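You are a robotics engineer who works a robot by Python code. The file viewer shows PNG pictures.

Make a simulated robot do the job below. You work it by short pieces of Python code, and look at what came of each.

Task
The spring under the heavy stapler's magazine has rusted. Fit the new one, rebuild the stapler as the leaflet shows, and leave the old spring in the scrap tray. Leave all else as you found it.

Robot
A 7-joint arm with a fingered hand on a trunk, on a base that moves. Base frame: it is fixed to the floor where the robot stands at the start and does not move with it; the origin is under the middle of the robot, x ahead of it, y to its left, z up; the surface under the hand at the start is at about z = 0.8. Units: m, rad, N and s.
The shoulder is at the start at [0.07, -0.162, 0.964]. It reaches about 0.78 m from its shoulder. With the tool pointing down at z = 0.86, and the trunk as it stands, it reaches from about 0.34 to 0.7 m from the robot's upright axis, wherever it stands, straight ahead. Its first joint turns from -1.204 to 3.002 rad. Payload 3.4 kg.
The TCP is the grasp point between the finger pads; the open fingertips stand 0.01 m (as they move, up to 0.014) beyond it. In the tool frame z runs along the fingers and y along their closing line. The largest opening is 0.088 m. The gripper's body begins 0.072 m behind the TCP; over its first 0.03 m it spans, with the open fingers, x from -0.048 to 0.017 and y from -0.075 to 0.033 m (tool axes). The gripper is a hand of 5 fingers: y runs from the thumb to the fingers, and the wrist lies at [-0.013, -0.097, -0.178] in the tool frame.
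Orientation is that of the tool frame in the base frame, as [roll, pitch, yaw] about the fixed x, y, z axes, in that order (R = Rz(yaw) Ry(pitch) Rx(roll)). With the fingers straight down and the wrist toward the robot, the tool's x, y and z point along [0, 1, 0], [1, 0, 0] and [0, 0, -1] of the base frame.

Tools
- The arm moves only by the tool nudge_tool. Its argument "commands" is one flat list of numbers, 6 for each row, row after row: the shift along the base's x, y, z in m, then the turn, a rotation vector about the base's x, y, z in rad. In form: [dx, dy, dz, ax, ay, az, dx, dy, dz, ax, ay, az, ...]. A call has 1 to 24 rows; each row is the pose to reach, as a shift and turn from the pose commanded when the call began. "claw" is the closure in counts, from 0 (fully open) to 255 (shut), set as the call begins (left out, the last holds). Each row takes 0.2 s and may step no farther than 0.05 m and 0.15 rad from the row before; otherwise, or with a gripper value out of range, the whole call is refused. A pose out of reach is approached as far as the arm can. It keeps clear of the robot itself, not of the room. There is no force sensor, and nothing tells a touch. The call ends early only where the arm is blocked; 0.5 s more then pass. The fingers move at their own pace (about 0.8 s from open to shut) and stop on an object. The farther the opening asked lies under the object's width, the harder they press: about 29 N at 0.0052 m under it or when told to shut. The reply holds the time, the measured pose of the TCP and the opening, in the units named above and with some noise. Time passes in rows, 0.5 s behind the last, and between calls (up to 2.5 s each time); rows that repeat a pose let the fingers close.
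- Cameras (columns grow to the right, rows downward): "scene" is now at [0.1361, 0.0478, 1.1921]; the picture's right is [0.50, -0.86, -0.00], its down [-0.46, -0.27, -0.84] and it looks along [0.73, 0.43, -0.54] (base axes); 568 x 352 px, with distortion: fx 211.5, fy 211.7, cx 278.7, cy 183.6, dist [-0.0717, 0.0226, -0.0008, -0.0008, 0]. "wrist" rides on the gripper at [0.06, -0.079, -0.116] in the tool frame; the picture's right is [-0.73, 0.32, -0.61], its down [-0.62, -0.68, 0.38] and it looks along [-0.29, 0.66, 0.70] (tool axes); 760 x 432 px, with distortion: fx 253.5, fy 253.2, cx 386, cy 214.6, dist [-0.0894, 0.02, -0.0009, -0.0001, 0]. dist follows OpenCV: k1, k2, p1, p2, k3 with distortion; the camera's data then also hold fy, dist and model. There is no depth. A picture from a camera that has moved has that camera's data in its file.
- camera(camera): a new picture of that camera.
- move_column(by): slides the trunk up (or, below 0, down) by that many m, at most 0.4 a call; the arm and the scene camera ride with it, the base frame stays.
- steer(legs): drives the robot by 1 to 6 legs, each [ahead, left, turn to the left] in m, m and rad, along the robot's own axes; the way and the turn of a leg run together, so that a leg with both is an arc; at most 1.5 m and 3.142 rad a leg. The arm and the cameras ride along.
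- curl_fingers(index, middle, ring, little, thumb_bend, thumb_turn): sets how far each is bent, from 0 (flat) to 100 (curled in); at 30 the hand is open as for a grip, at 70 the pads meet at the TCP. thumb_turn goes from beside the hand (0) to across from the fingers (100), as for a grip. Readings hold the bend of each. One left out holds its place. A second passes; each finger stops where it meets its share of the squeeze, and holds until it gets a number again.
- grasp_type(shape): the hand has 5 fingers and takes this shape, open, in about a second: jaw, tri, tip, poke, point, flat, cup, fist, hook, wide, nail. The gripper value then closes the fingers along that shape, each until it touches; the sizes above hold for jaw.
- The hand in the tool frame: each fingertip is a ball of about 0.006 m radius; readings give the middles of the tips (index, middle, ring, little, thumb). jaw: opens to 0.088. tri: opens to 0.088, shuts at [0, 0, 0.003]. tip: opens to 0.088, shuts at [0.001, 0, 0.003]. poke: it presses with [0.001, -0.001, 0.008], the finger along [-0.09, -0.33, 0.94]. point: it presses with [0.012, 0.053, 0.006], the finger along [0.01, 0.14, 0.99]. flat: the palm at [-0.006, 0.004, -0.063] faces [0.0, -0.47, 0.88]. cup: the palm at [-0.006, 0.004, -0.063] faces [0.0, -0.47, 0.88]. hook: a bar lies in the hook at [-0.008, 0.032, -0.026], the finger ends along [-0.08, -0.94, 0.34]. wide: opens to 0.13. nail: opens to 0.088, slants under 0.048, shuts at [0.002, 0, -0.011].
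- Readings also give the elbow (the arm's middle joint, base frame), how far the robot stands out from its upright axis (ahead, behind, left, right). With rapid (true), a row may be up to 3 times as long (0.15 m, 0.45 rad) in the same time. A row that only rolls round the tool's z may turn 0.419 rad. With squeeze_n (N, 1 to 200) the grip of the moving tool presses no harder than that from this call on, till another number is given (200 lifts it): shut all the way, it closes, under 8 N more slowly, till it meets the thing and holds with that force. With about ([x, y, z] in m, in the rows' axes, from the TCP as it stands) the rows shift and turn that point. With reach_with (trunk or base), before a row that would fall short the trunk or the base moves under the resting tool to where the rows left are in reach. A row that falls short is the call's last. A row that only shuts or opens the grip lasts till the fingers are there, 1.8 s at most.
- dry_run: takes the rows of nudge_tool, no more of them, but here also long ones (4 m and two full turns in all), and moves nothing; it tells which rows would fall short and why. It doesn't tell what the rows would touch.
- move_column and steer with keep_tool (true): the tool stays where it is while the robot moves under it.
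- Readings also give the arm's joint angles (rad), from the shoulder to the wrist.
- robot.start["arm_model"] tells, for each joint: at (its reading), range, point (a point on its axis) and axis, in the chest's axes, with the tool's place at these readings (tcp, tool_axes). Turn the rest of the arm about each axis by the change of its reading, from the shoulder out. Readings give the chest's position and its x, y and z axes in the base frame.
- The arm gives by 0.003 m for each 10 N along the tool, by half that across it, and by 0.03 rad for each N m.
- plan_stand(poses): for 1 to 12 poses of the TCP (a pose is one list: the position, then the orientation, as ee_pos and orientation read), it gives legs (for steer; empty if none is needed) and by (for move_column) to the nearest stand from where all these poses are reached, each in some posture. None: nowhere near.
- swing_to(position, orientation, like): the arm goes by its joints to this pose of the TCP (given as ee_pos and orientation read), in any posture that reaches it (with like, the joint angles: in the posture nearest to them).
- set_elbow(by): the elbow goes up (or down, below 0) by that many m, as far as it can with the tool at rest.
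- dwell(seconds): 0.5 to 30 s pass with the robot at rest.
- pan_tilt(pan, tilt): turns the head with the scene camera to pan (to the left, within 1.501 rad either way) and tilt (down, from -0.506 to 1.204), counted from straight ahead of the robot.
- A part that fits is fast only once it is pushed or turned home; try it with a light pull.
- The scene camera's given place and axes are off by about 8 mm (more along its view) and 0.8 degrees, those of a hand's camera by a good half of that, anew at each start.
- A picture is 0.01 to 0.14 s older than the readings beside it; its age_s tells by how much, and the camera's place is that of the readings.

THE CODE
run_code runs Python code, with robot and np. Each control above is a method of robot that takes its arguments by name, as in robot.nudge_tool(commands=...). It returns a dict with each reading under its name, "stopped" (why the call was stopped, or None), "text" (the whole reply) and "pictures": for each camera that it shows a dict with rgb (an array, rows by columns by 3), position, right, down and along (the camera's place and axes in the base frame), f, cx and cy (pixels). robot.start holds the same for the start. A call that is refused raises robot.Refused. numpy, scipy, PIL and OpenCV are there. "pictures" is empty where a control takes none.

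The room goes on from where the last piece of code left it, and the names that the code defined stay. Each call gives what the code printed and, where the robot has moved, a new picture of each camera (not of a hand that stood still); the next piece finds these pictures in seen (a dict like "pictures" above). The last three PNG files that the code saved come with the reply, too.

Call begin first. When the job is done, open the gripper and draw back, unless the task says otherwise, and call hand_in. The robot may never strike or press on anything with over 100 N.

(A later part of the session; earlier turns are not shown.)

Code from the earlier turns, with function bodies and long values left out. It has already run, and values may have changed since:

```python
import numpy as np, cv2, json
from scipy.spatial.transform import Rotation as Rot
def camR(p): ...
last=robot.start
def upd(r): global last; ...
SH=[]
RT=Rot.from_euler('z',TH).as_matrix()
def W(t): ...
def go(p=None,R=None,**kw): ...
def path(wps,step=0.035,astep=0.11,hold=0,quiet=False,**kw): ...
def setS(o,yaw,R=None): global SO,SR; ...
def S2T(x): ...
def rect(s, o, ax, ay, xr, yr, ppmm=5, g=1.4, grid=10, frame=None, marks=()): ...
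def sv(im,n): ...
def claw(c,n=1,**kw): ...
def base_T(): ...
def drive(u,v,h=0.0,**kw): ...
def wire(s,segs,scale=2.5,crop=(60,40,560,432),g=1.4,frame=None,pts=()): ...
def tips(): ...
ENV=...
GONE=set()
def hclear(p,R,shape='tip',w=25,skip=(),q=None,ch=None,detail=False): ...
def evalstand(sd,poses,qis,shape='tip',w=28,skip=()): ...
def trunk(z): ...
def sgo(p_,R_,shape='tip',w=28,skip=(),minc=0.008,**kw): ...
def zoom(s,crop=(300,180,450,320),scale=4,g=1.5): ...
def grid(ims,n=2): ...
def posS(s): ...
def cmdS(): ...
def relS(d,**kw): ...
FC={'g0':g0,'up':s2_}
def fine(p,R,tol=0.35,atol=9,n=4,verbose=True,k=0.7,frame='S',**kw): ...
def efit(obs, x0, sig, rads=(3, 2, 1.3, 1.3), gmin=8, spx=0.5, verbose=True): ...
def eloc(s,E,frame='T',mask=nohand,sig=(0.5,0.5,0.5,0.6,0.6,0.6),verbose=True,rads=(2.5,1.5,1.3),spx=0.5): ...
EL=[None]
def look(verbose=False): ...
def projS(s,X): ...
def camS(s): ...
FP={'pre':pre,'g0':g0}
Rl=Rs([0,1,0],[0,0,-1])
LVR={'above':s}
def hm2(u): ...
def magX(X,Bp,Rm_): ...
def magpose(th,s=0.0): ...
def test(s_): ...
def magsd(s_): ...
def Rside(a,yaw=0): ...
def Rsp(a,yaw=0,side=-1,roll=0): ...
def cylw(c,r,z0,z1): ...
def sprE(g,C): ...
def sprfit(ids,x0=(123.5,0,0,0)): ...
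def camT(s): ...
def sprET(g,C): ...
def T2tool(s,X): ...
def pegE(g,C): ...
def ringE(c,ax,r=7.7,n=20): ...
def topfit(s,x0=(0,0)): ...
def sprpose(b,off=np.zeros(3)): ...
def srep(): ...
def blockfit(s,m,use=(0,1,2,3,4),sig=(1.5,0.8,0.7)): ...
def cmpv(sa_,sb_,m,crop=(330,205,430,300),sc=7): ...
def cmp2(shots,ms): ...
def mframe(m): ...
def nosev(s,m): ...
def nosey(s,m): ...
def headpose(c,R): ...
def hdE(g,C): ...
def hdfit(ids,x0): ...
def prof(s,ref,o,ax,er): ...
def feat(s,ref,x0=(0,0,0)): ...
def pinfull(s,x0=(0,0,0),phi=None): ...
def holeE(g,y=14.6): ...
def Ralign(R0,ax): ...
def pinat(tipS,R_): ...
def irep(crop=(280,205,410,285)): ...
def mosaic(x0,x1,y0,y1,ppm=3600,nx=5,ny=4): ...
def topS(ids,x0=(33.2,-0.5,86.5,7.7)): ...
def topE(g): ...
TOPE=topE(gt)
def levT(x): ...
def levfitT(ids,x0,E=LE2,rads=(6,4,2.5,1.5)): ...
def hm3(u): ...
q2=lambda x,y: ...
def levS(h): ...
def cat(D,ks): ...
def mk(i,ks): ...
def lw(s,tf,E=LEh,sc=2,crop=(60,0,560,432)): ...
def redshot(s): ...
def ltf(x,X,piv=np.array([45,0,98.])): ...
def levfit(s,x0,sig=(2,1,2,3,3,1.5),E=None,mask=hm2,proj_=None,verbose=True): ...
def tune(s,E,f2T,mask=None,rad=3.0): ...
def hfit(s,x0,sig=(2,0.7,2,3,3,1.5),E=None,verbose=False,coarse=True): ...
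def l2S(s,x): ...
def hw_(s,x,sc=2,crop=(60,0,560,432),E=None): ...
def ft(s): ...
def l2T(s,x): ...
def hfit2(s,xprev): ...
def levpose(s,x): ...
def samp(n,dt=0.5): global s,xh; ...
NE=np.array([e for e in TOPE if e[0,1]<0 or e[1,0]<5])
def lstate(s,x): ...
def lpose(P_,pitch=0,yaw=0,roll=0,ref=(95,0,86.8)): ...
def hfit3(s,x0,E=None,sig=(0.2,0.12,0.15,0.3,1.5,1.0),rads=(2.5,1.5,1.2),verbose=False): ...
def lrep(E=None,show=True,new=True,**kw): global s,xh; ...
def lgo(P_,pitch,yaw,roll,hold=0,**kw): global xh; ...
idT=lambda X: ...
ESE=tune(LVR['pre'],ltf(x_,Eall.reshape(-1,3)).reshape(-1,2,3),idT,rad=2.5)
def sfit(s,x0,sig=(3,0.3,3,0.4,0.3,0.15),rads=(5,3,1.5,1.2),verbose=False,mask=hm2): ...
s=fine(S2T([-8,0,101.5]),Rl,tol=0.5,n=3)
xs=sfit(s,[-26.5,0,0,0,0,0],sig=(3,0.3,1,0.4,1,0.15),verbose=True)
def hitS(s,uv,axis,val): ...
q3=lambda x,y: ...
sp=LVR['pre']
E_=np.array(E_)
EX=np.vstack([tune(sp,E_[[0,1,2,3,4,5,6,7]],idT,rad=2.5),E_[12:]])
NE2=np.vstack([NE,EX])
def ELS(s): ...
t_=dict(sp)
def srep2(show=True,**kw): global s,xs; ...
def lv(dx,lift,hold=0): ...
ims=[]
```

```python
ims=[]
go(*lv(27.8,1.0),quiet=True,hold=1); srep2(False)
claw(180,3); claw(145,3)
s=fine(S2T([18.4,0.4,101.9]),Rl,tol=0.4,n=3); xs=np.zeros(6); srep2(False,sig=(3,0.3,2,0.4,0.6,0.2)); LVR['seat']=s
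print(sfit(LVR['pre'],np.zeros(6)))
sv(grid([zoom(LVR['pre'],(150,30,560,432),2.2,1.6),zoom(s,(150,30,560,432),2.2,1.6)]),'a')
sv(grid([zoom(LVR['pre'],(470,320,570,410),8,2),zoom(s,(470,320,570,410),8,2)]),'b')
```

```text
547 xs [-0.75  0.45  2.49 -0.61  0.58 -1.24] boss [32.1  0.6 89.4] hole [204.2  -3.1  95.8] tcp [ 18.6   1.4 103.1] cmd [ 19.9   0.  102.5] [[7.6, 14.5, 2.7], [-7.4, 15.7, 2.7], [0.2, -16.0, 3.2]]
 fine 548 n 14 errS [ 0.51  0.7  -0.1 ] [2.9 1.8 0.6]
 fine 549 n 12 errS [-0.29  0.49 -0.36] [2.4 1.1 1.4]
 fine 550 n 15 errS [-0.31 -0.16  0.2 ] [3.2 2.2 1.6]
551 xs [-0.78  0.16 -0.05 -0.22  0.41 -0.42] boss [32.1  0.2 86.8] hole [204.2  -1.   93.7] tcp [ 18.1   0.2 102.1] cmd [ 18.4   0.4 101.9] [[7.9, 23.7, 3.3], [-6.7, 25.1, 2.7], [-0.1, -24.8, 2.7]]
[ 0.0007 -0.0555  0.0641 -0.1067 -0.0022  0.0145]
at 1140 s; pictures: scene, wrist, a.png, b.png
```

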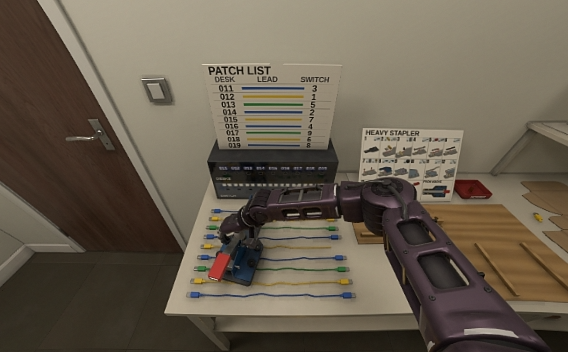

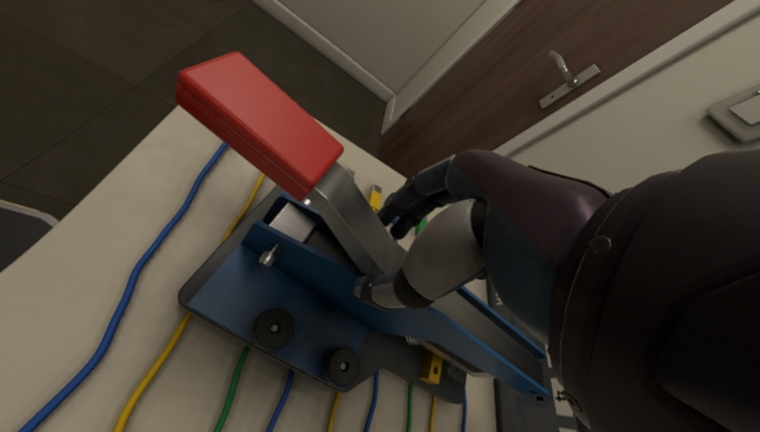

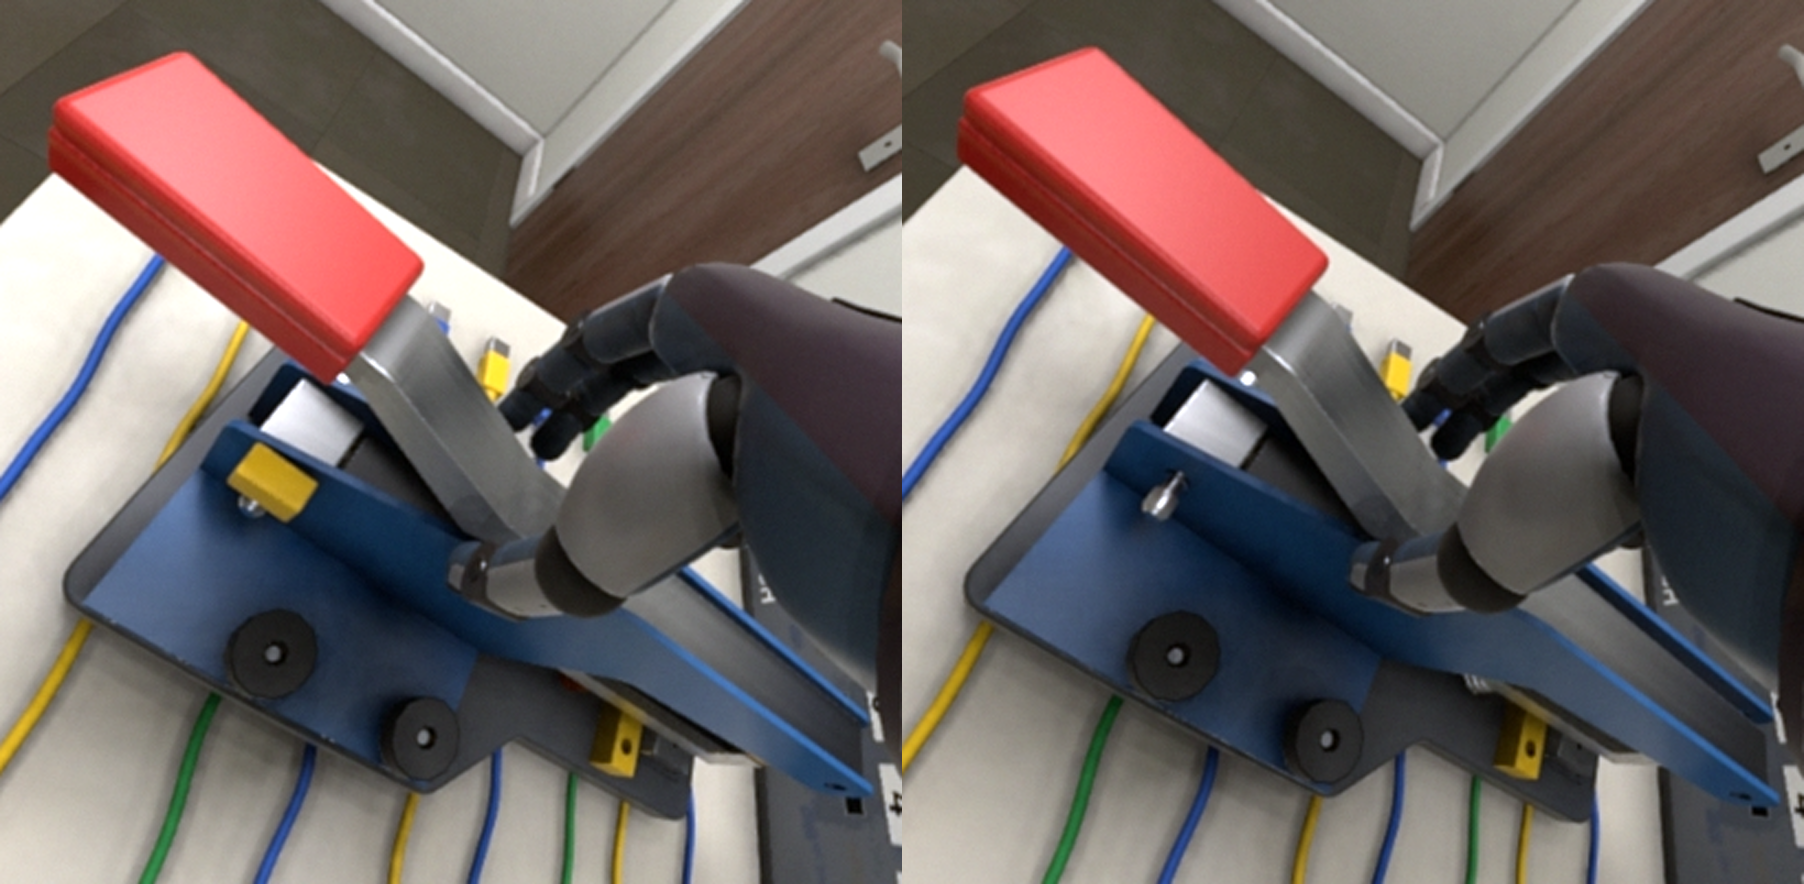

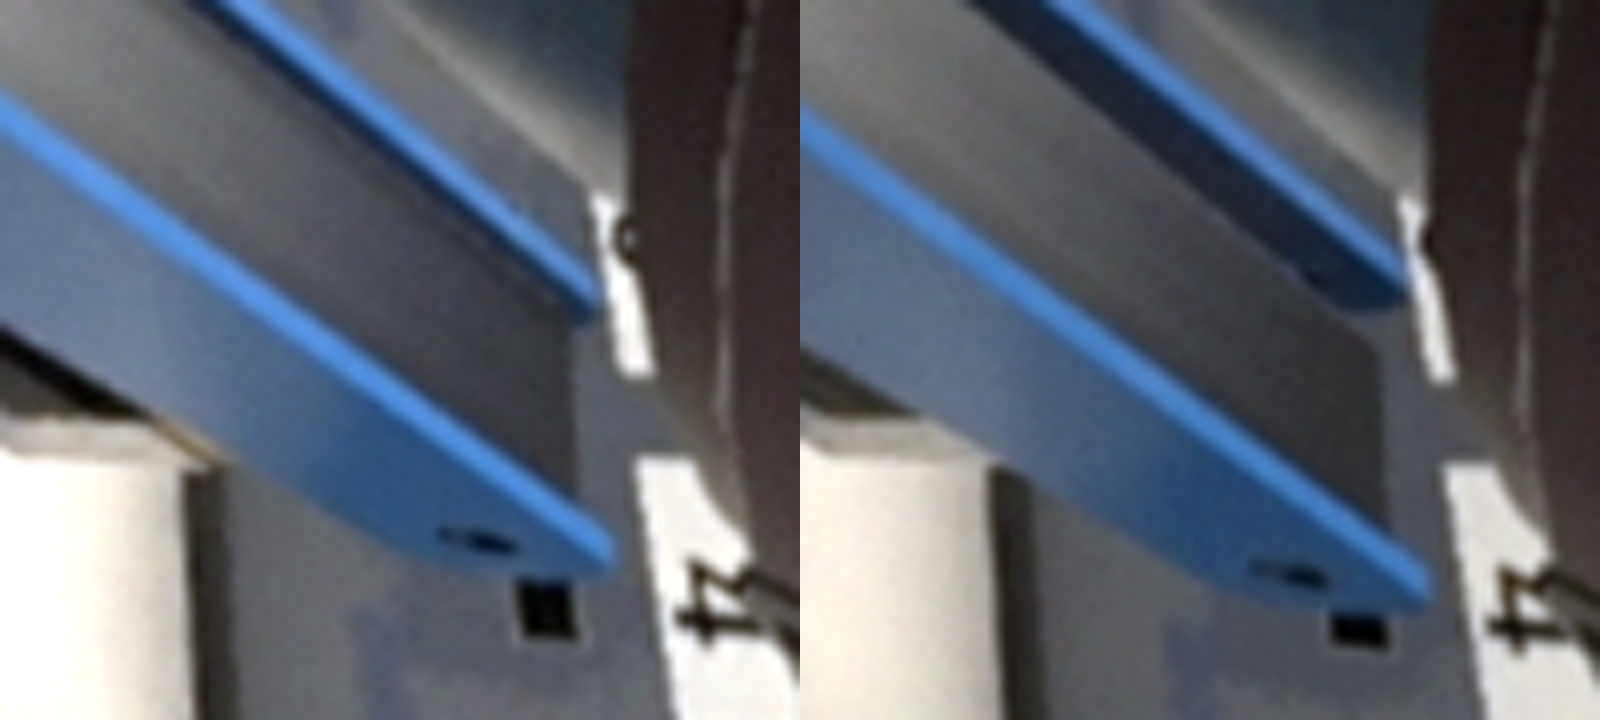

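```python
GONE.discard('lever'); ENV.pop('lever',None); EL[0]=None
relS([0,0,30]); sgo(S2T([55,0,145]),Rl,'tri',36,hold=1); b1=look(True)
sgo(S2T([75,50,138]),Rl,'tri',36,hold=1); b2=look(True)
sgo(S2T([110,75,150]),Rl,'tri',36,hold=1); b3=look(True)
sv(grid([zoom(x,(0,170,520,432),1.9,1.7) for x in (SH[450],b2,SH[451],b3)]),'a')
```

```text
at T [0.5717 0.2354 0.9312] err mm(T) [-1.  -0.8 -0.7] ang [ 0.003  0.001 -0.002] w 0.0344 q [1.471, 0.183, -1.868, 1.501, 1.466, -0.602, 0.04]
at T [0.6061 0.2265 0.9428] err mm(T) [-1.9  0.1 -2.2] ang [0.004 0.002 0.002] w 0.0344 q [1.452, 0.175, -1.81, 1.351, 1.637, -0.653, -0.199]
loc 552 n 19 / 21 med 0.23 shift [ 0.5 -0.2  0.3]
at T [0.639  0.2713 0.9384] err mm(T) [-1.1  1.6  0.4] ang [0.005 0.004 0.002] w 0.0344 q [1.379, -0.028, -1.716, 0.988, 1.744, -0.738, -0.419]
loc 553 n 34 / 39 med 0.41 shift [-0.5 -0.   0.1]
at T [0.6776 0.2859 0.9505] err mm(T) [-2.7  1.   0.5] ang [0.005 0.004 0.002] w 0.0344 q [1.351, -0.251, -1.567, 0.473, 1.866, -0.897, -0.775]
loc 554 n 41 / 56 med 0.39 shift [-0.4  0.5 -0.2]
at 1143 s; pictures: scene, wrist, a.png
```

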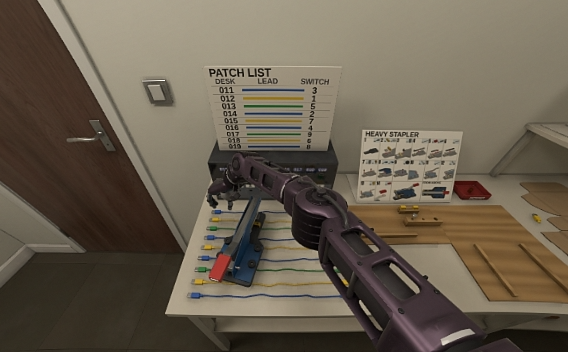

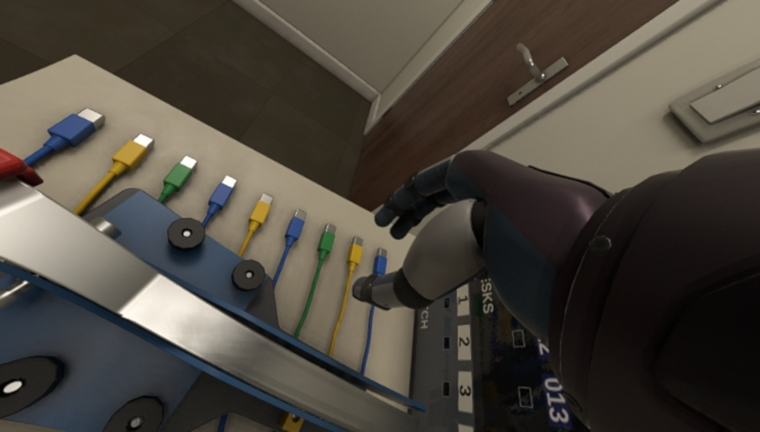

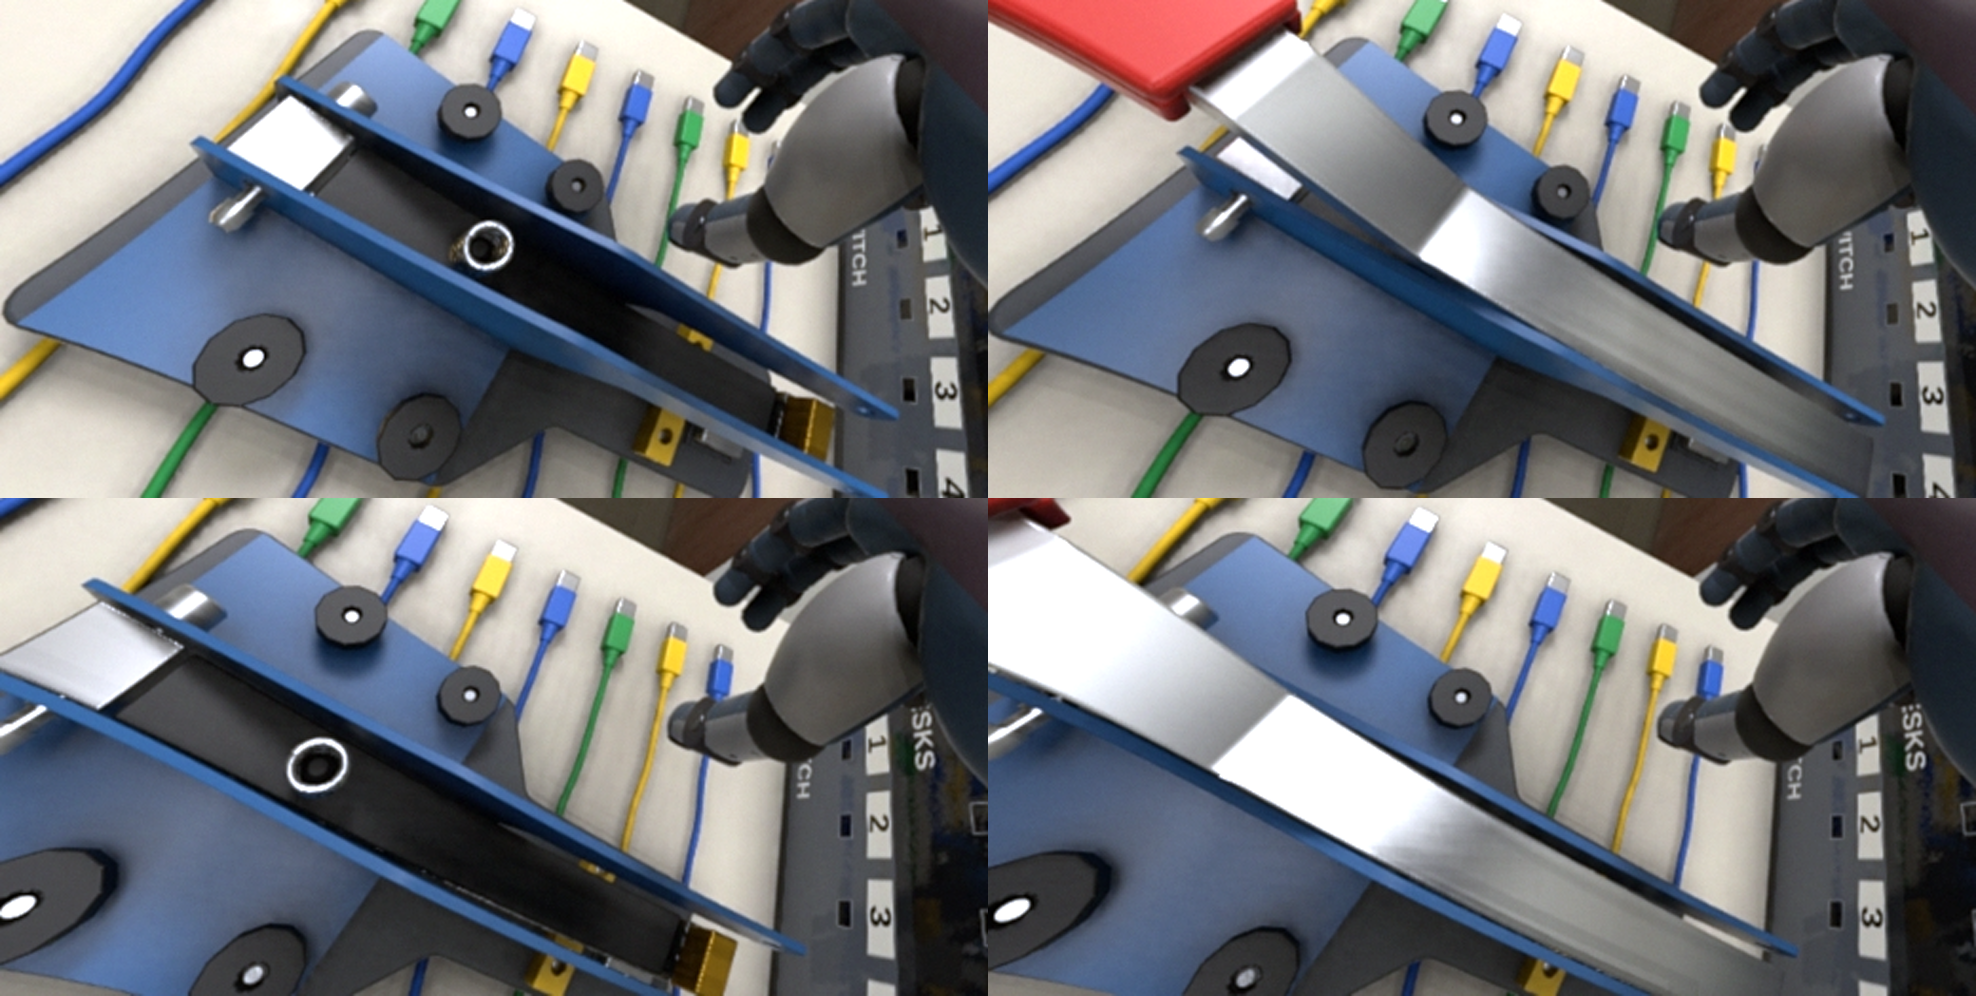

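```python
def plE(side,g):
    # side -1 right, +1 left; g: dy at x=-44, dy at x=205
    E=np.array([e for e in TOPE if np.sign(e[0,1])==side]).copy(); E[...,1]+=g[0]+(g[1]-g[0])*(E[...,0]+44)/249; return E
def plfit(ids,side,x0=(0,0),mask=hm3,rads=(4,2.5,1.3,1.2),keep=lambda e:True):
    K=[keep(e) for e in plE(side,(0,0))]
    return efit([(SH[i],(lambda s:lambda g:projS(s,plE(side,g)[K].reshape(-1,3)).reshape(-1,2,2))(SH[i]),mask) for i in ids],x0,(2,3),rads=rads,gmin=4,verbose=False)
for i in (158,183,448,449,450,451,504,510,522,526,531,533,537,539,541,542,543,546,551,552,553,554):
    print(i,'R',plfit([i],-1,(0,-1.2),keep=lambda e:e[0,1]<-13).round(2),'L',plfit([i],1,keep=lambda e:e[0,1]>13 and (e[0,0]>100)).round(2)[1])
gR=plfit([552,553,554],-1,(0,-3)); gL=plfit([552,553,554],1,keep=lambda e:e[0,0]>60); print(gR,gL)
sv(grid([wire(x,list(plE(-1,gR))+list(plE(1,gL)),2.2,(100,200,540,432),1.7) for x in (b1,b2,b3,SH[551])]),'a')
```

```text
158 R [0.26 1.39] L -2.24
183 R [-0.05  2.19] L -1.94
448 R [-0.1  -0.03] L 0.17
449 R [-0.04 -0.07] L 0.04
450 R [-0.03  0.11] L 0.25
451 R [ 0.16 -0.29] L 0.65
504 R [-0.07 -0.15] L 1.7
510 R [ 0.06 -0.06] L 0.0
522 R [ 0.15 -0.11] L 8.71
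526 R [ 0.16 -0.15] L 0.47
531 R [ 0.15 -0.19] L 0.4
533 R [ 0.12 -0.27] L -0.01
537 R [ 0.1  -0.16] L 0.13
539 R [ 0.09 -0.21] L 0.42
541 R [ 0.11 -0.21] L 0.31
542 R [ 0.14 -0.24] L 0.46
543 R [ 0.2  -0.37] L 0.81
546 R [ 0.25 -0.44] L 1.02
551 R [ 0.28 -0.46] L 0.94
552 R [-0.48  2.45] L -0.31
553 R [ 0.08 -1.03] L 0.48
554 R [ 0.12 -1.55] L 0.45
[ 0.0606 -1.4515] [-3.5837  0.4811]
at 1143 s; pictures: a.png
```

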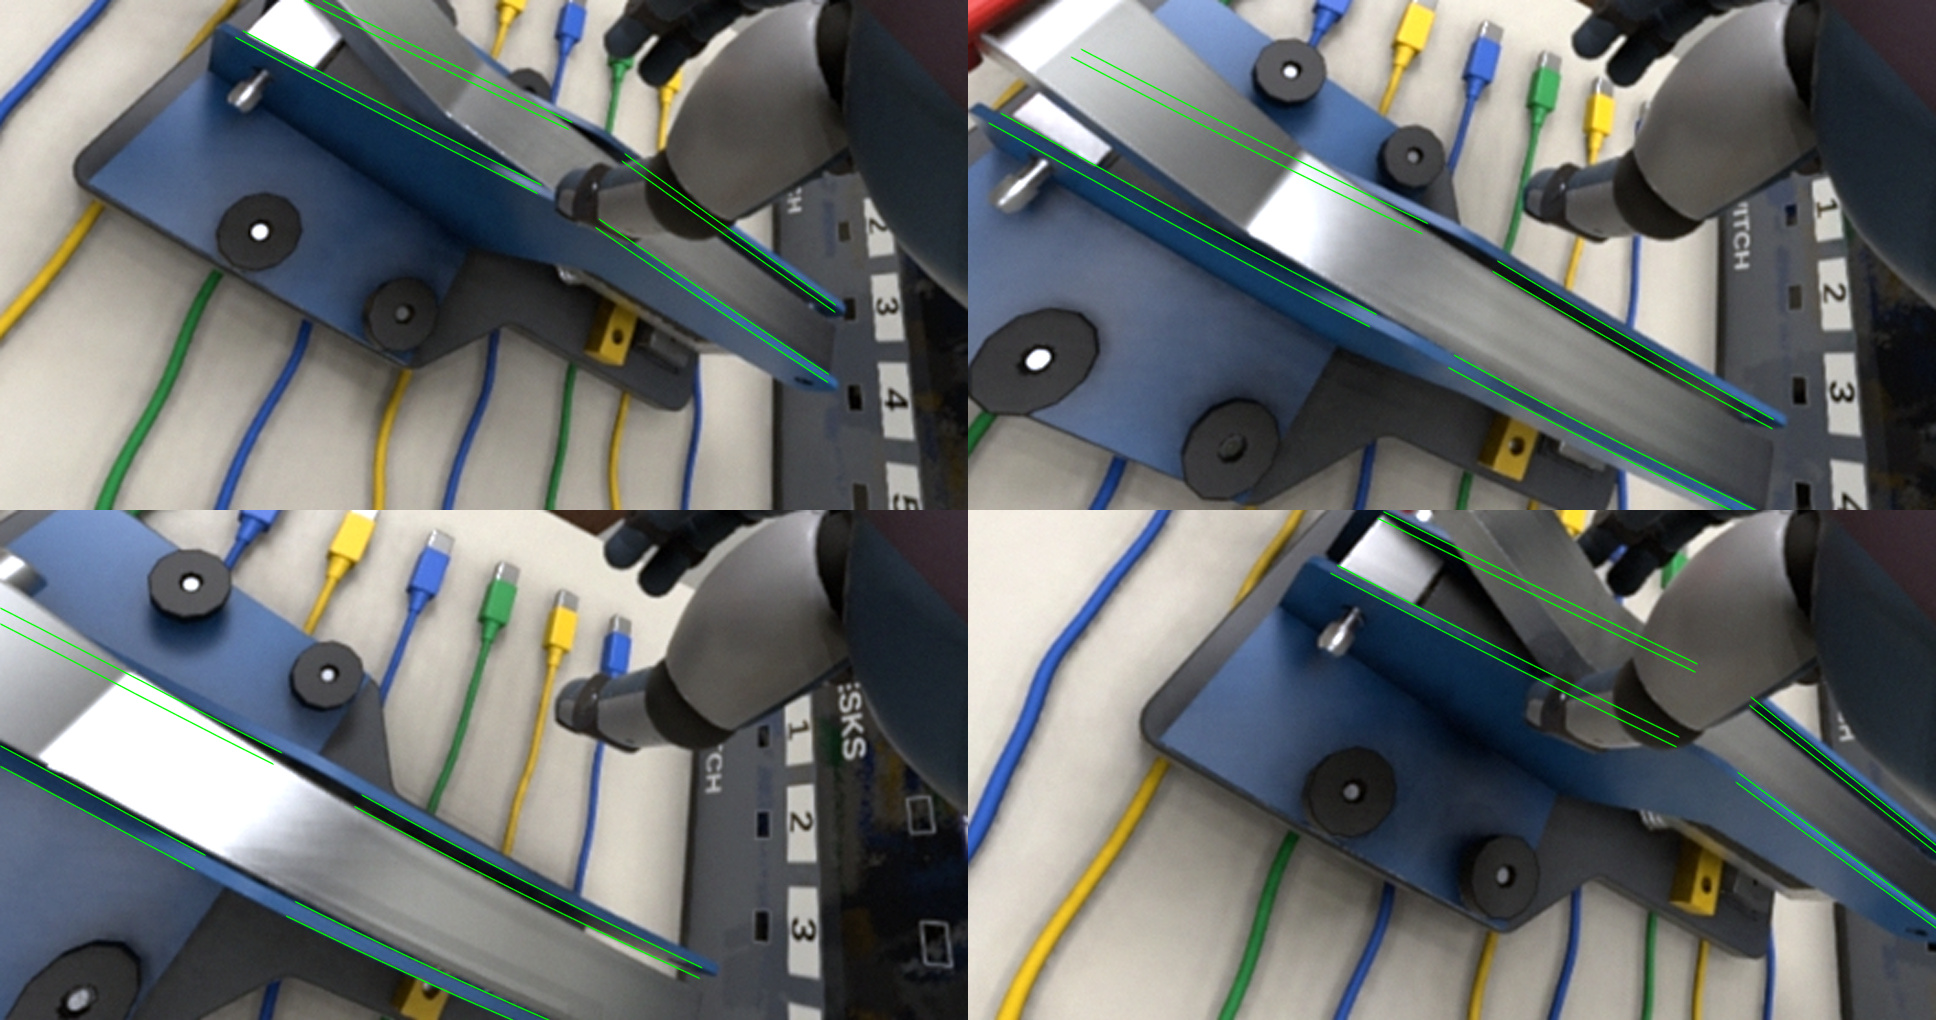

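```python
qc=np.array(last['joint angles'])
for yaw in (0,-20,-35):
    R_=SR@Rot.from_euler('z',yaw,degrees=True).as_matrix()@SR.T@Rl
    ps=[(S2T([190,8,150]),R_),(S2T([190,8,101]),R_)]
    print(yaw,hclear(*ps[1],'tip',46,detail=True))
    for sd in [(0.12,0.30,0,1.25),(0.13,0.2,0,1.22),(0.13,0.1,0.3,1.22),(0.13,0.15,0.3,1.25),(0.13,0.25,0.3,1.25),(0.13,0.05,0.5,1.22)]:
        m,qs=evalstand(sd,ps,[np.array(SH[551]['joint angles'])]); print('  ',sd,round(m,2),None if not qs else qs[-1].round(2))
print(base_T(), SH[47]['robot x, y, heading'],[ (k,v['id']) for k,v in FP.items()],[(k,v['id']) for k,v in FC.items()])
```

```text
0 {'plR': np.float64(0.4), 'lever': np.float64(4.0), 'mag': np.float64(8.7), 'plL': np.float64(12.0)}
   (0.12, 0.3, 0, 1.25) 0.24 [ 1.3   0.29 -1.72  0.49  2.33 -1.02 -1.41]
   (0.13, 0.2, 0, 1.22) 0.45 [ 1.34  0.23 -1.67  0.75  2.09 -0.89 -1.04]
   (0.13, 0.1, 0.3, 1.22) 0.45 [ 1.37  0.5  -1.72  1.05  1.95 -0.71 -0.68]
   (0.13, 0.15, 0.3, 1.25) 0.45 [ 1.3   0.6  -1.72  1.06  2.01 -0.69 -0.83]
   (0.13, 0.25, 0.3, 1.25) 0.45 [ 1.3   0.81 -1.74  1.12  2.17 -0.73 -1.07]
   (0.13, 0.05, 0.5, 1.22) 0.45 [ 1.4   0.68 -1.8   1.17  1.91 -0.61 -0.52]
-20 {'plR': np.float64(-1.4), 'lever': np.float64(2.2), 'mag': np.float64(7.6), 'plL': np.float64(11.8)}
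   (0.12, 0.3, 0, 1.25) 0.45 [ 1.3   0.47 -1.7   0.93  1.98 -0.69 -0.76]
   (0.13, 0.2, 0, 1.22) 0.45 [ 1.39  0.33 -1.78  1.06  1.77 -0.63 -0.35]
   (0.13, 0.1, 0.3, 1.22) 0.45 [ 1.46  0.53 -1.9   1.25  1.52 -0.53  0.12]
   (0.13, 0.15, 0.3, 1.25) 0.45 [ 1.41  0.64 -1.93  1.27  1.58 -0.45 -0.01]
   (0.13, 0.25, 0.3, 1.25) 0.45 [ 1.41  0.87 -1.95  1.34  1.84 -0.44 -0.38]
   (0.13, 0.05, 0.5, 1.22) 0.45 [ 1.49  0.69 -1.96  1.35  1.37 -0.51  0.37]
-35 {'plR': np.float64(-4.9), 'lever': np.float64(-1.3), 'mag': np.float64(8.0), 'plL': np.float64(11.2)}
   (0.12, 0.3, 0, 1.25) 0.45 [ 1.36  0.51 -1.85  1.11  1.68 -0.51 -0.15]
   (0.13, 0.2, 0, 1.22) 0.45 [ 1.45  0.34 -1.89  1.2   1.41 -0.56  0.29]
   (0.13, 0.1, 0.3, 1.22) 0.45 [ 1.47  0.53 -1.92  1.35  1.12 -0.61  0.74]
   (0.13, 0.15, 0.3, 1.25) 0.45 [ 1.41  0.64 -1.94  1.38  1.08 -0.53  0.7 ]
   (0.13, 0.25, 0.3, 1.25) 0.45 [ 1.46  0.87 -2.03  1.46  1.25 -0.41  0.45]
   (0.13, 0.05, 0.5, 1.22) 0.45 [ 1.47  0.69 -1.92  1.43  1.   -0.66  0.91]
Traceback (most recent call last):
  File "code245", line 8, in <module>
    print(base_T(), SH[47]['robot x, y, heading'],[ (k,v['id']) for k,v in FP.items()],[(k,v['id']) for k,v in FC.items()])
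                                                       ~^^^^^^
TypeError: list indices must be integers or slices, not str
at 1143 s; pictures: none, as the robot has not moved
```

```python
sgo(S2T([70,20,200]),Rl,'tri',36)
drive(0.125,0.15,0.3); trunk(1.25)
upd(robot.grasp_type(shape='tip')); claw(120,3); tips()
sgo(S2T([150,60,200]),Rl,'tip',46)
sgo(S2T([175,80,140]),Rl,'tip',46,hold=1); c1=look(True)
sgo(S2T([185,30,135]),Rl,'tip',46,hold=1); c2=look(True)
sv(grid([zoom(x,(100,170,560,432),2.1,1.7) for x in (c1,c2)]),'a')
```

```text
at T [0.6269 0.2434 0.9989] err mm(T) [-0.6  1.5 -1.1] ang [ 0.006  0.001 -0.001] w 0.0344 q [1.499, 0.12, -1.679, 1.257, 1.689, -0.801, -0.25]
base [0.123 0.151 0.292] stopped None tcp [0.5844 0.4449 0.9985]
chest 1.2459 tcp [0.5856 0.4434 1.0087] None
w 0.0444 tips [[-0.7, 28.9, 3.4], [-7.4, -3.1, -39.0], [-21.1, -5.9, -46.1], [-30.1, -6.3, -52.0], [-0.1, -30.0, 1.8]]
at T [0.7157 0.2609 1.0007] err mm(T) [0.5 0.8 0.7] ang [-0.004  0.001  0.002] w 0.045 q [1.459, 0.562, -1.623, 1.283, 1.747, -0.831, -0.4]
at T [0.7437 0.2758 0.9456] err mm(T) [-0.7  2.7  5.6] ang [-0.003  0.004  0.004] w 0.045 q [1.353, 0.412, -1.604, 0.965, 1.848, -0.805, -0.641]
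loc 555 n 32 / 50 med 0.59 shift [-0.6 -0.  -0.7]
at T [0.7395 0.2235 0.9379] err mm(T) [-1.8  1.3  2.9] ang [-0.002 -0.002  0.001] w 0.045 q [1.321, 0.567, -1.581, 1.101, 1.834, -0.798, -0.667]
loc 556 n 32 / 54 med 0.64 shift [ 0.1  0.6 -0.1]
at 1154 s; pictures: scene, wrist, a.png
```

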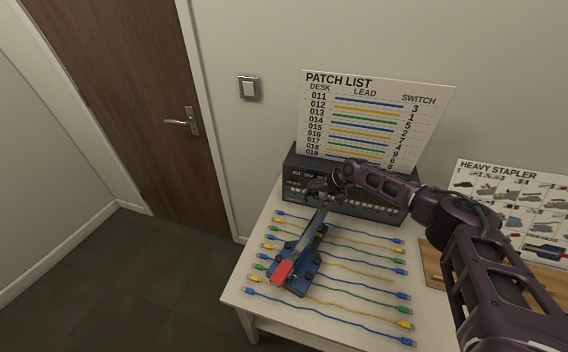

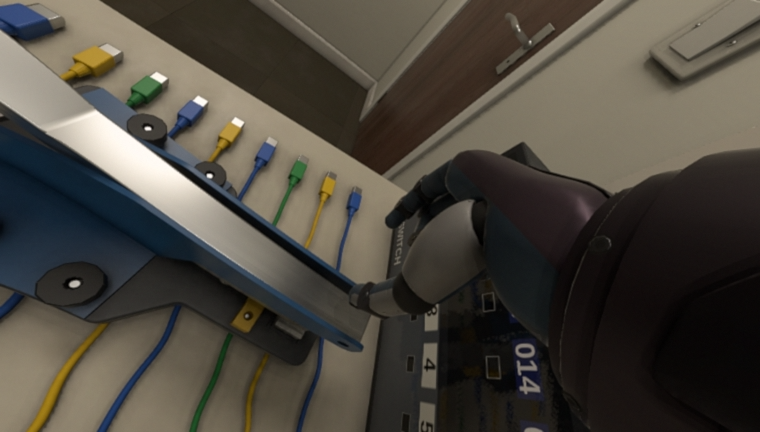

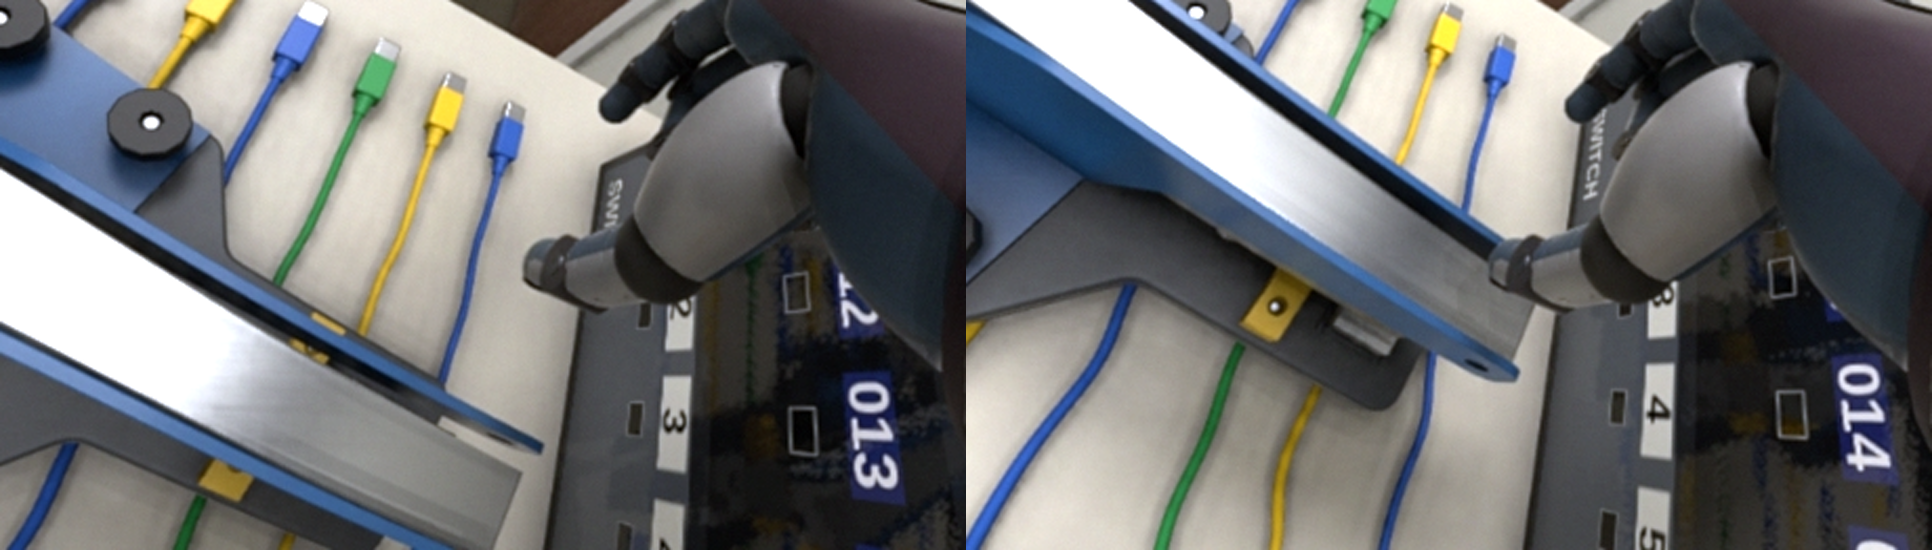

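```python
sgo(S2T([205,78,140]),Rl,'tip',46,hold=1); c3=look(True); print(camS(c3),camS(c1))
def topv(s,z=107.7,xr=(40,225)): return rect(s,np.array([0,0,z]),np.array([1.,0,0]),np.array([0,1.,0]),xr,(-24,24),9,grid=5,g=1.5)
sv(np.vstack([topv(SH[451]),topv(c1),topv(c3)]),'a')
```

```text
at T [0.7717 0.2652 0.943 ] err mm(T) [-1.2  1.7  3. ] ang [-0.     0.002  0.002] w 0.045 q [1.323, 0.323, -1.501, 0.698, 1.899, -0.902, -0.846]
loc 557 n 29 / 44 med 0.63 shift [-0.6 -0.4  0.2]
[145.295   -6.7698 261.3662] [116.0523  -4.2042 263.5845]
at 1155 s; pictures: scene, wrist, a.png
```

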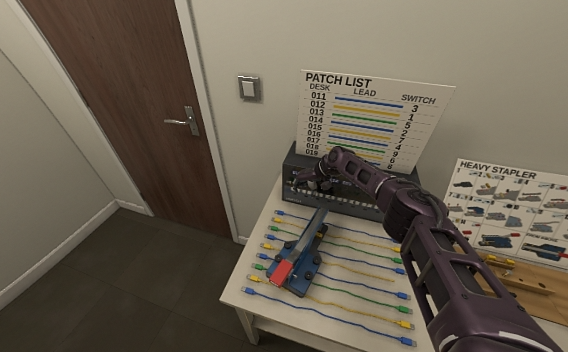

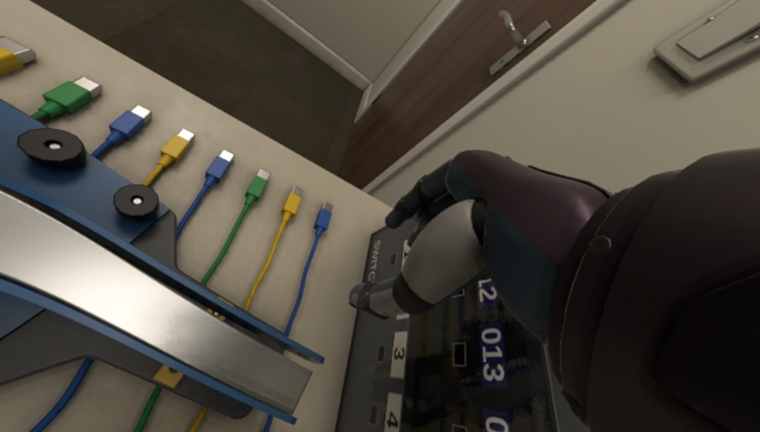

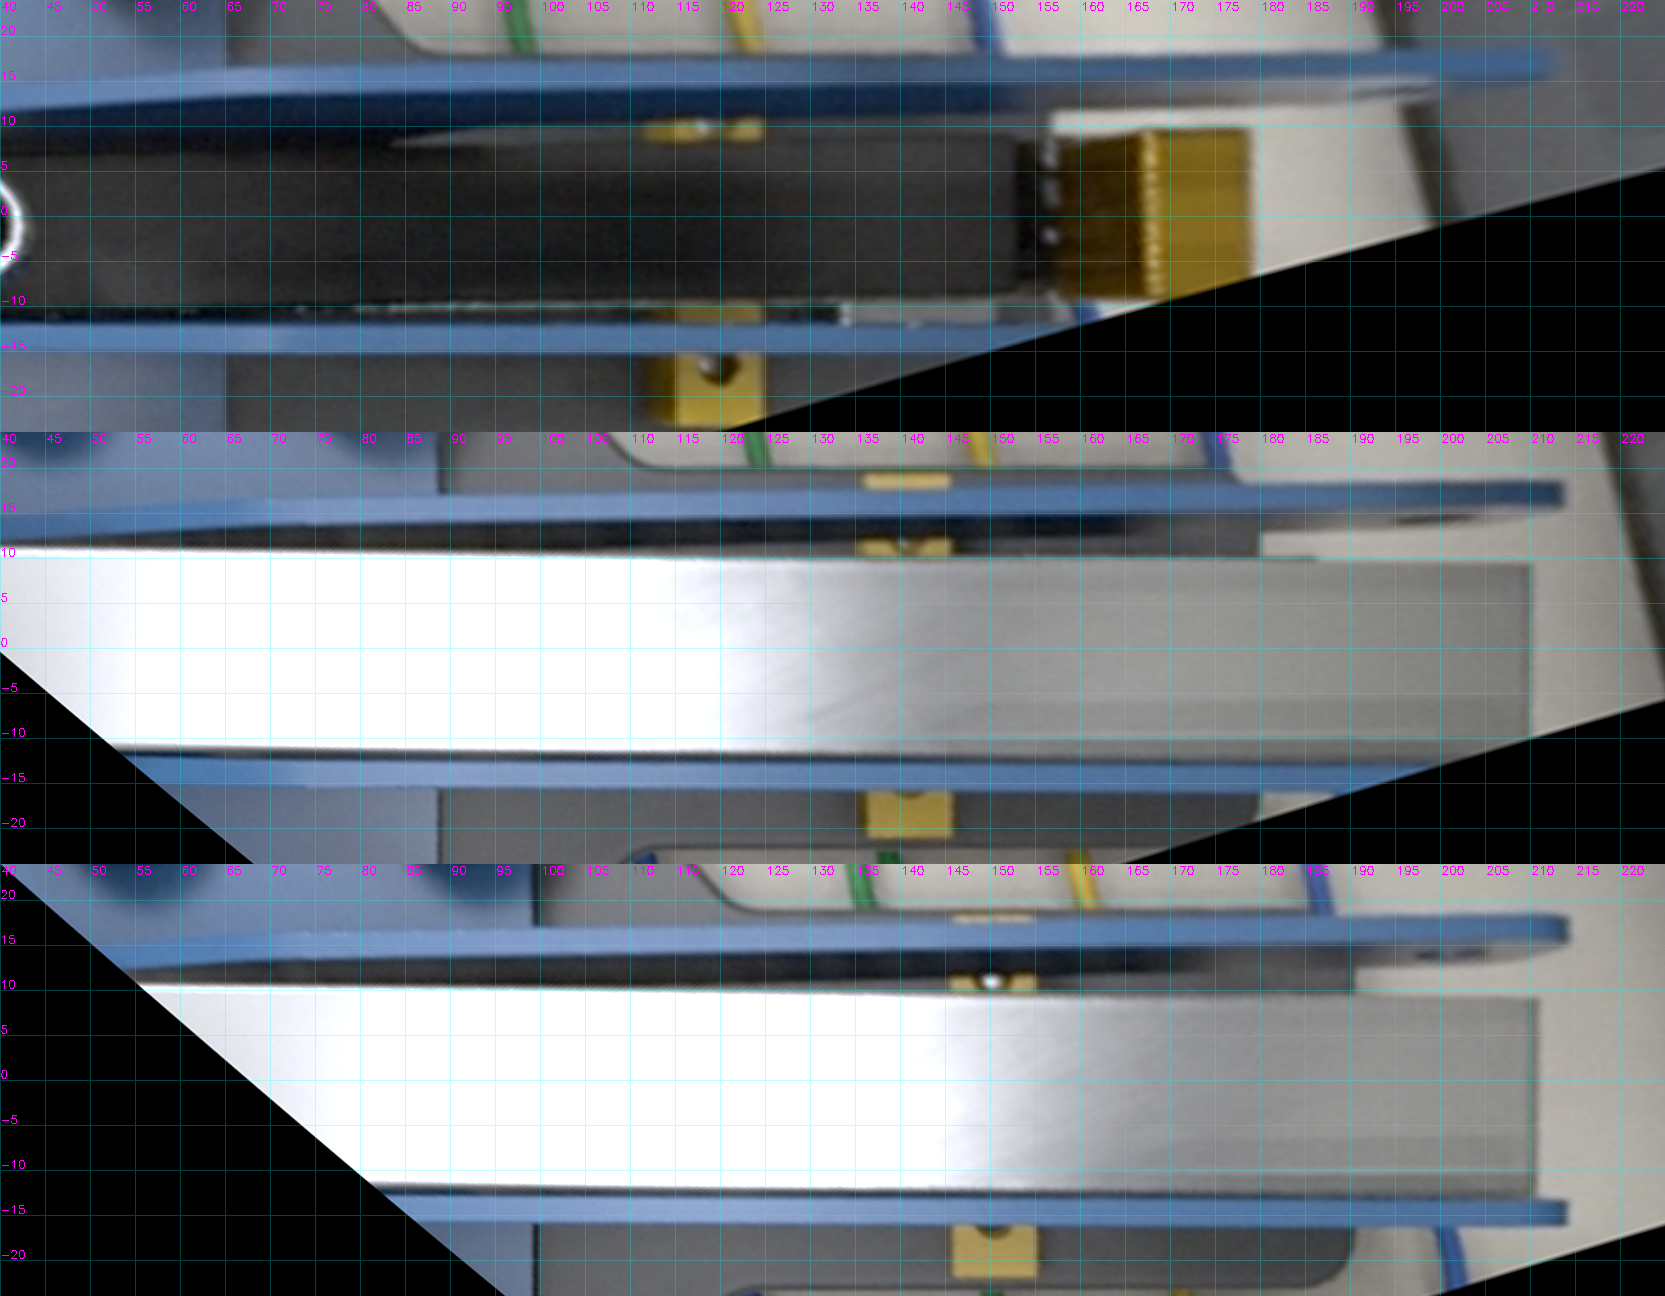

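```python
cand=[]
for i,sx in enumerate(SH):
    if i>440 or sx['rgb'].shape[1]!=760: continue
    C=camS(sx); u=projS(sx,[[205,15,107],[205,-15,107]]); Xc=(W(S2T([205,0,107]))-sx['position'])@camR(sx)
    if Xc[2]<0.03 or not all(5<a[0]<755 and 5<a[1]<427 and hm3(a) for a in u): continue
    d=C-[205,0,107]; cand.append((i,np.linalg.norm(u[0]-u[1]).round(1),np.degrees(np.arctan2(d[1],d[2])).round(0)))
sel=[c for c in cand if abs(c[2])<35 and c[1]>24]; print([(int(a),float(b),float(c)) for a,b,c in sel])
```

```text
[(19, 26.7, -11.0), (22, 40.5, -9.0), (23, 34.1, -4.0), (64, 29.3, -23.0), (68, 29.3, -23.0), (69, 36.1, 11.0), (70, 46.4, 0.0), (71, 36.0, -30.0), (73, 45.2, 15.0), (74, 45.5, 14.0), (75, 45.4, 15.0), (84, 45.3, 14.0), (85, 41.1, 12.0), (120, 25.4, 28.0), (121, 31.6, 33.0), (122, 27.6, 34.0), (129, 41.6, 34.0), (136, 44.3, 29.0), (137, 43.9, 30.0), (138, 42.4, 33.0), (156, 33.8, -31.0), (157, 33.6, -32.0), (164, 34.8, -34.0), (165, 34.3, -33.0), (166, 33.8, -32.0), (167, 34.7, -34.0), (168, 34.3, -34.0), (169, 33.9, -34.0), (170, 34.0, -34.0), (180, 34.3, -34.0), (181, 33.6, -33.0), (182, 32.9, -31.0), (183, 29.6, -25.0), (192, 24.8, 7.0), (193, 24.9, 7.0), (194, 25.9, 9.0), (195, 25.9, 8.0), (196, 26.7, 9.0), (197, 26.6, 10.0), (198, 26.6, 10.0), (199, 26.6, 10.0), (200, 26.5, 9.0), (201, 26.5, 7.0), (202, 25.8, 8.0), (203, 25.2, 7.0), (299, 31.1, -32.0), (300, 31.9, -28.0), (301, 32.4, -25.0), (302, 32.3, -22.0), (304, 32.1, -22.0), (305, 31.7, -22.0), (306, 30.2, -30.0), (307, 29.0, -30.0), (383, 28.6, -30.0), (384, 30.0, -30.0), (385, 32.0, -21.0), (386, 32.4, -22.0), (387, 32.6, -20.0), (388, 32.8, -20.0), (389, 32.8, -20.0), (390, 32.7, -21.0), (391, 32.7, -21.0), (392, 32.5, -22.0), (393, 32.4, -22.0), (394, 32.4, -22.0), (395, 32.4, -22.0), (396, 32.4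, -22.0), (397, 32.3, -23.0), (398, 32.3, -22.0), (399, 32.1, -25.0), (400, 31.7, -28.0)]
at 1155 s; pictures: none, as the robot has not moved
```

```python
def topv(s,z=107.7,xr=(130,225)): return rect(s,np.array([0,0,z]),np.array([1.,0,0]),np.array([0,1.,0]),xr,(-30,32),7,grid=5,g=1.5)
sv(grid([topv(SH[i]) for i in (22,70,73,85,129,138,183,304,392)],3),'a')
```

```text
at 1155 s; pictures: a.png
```

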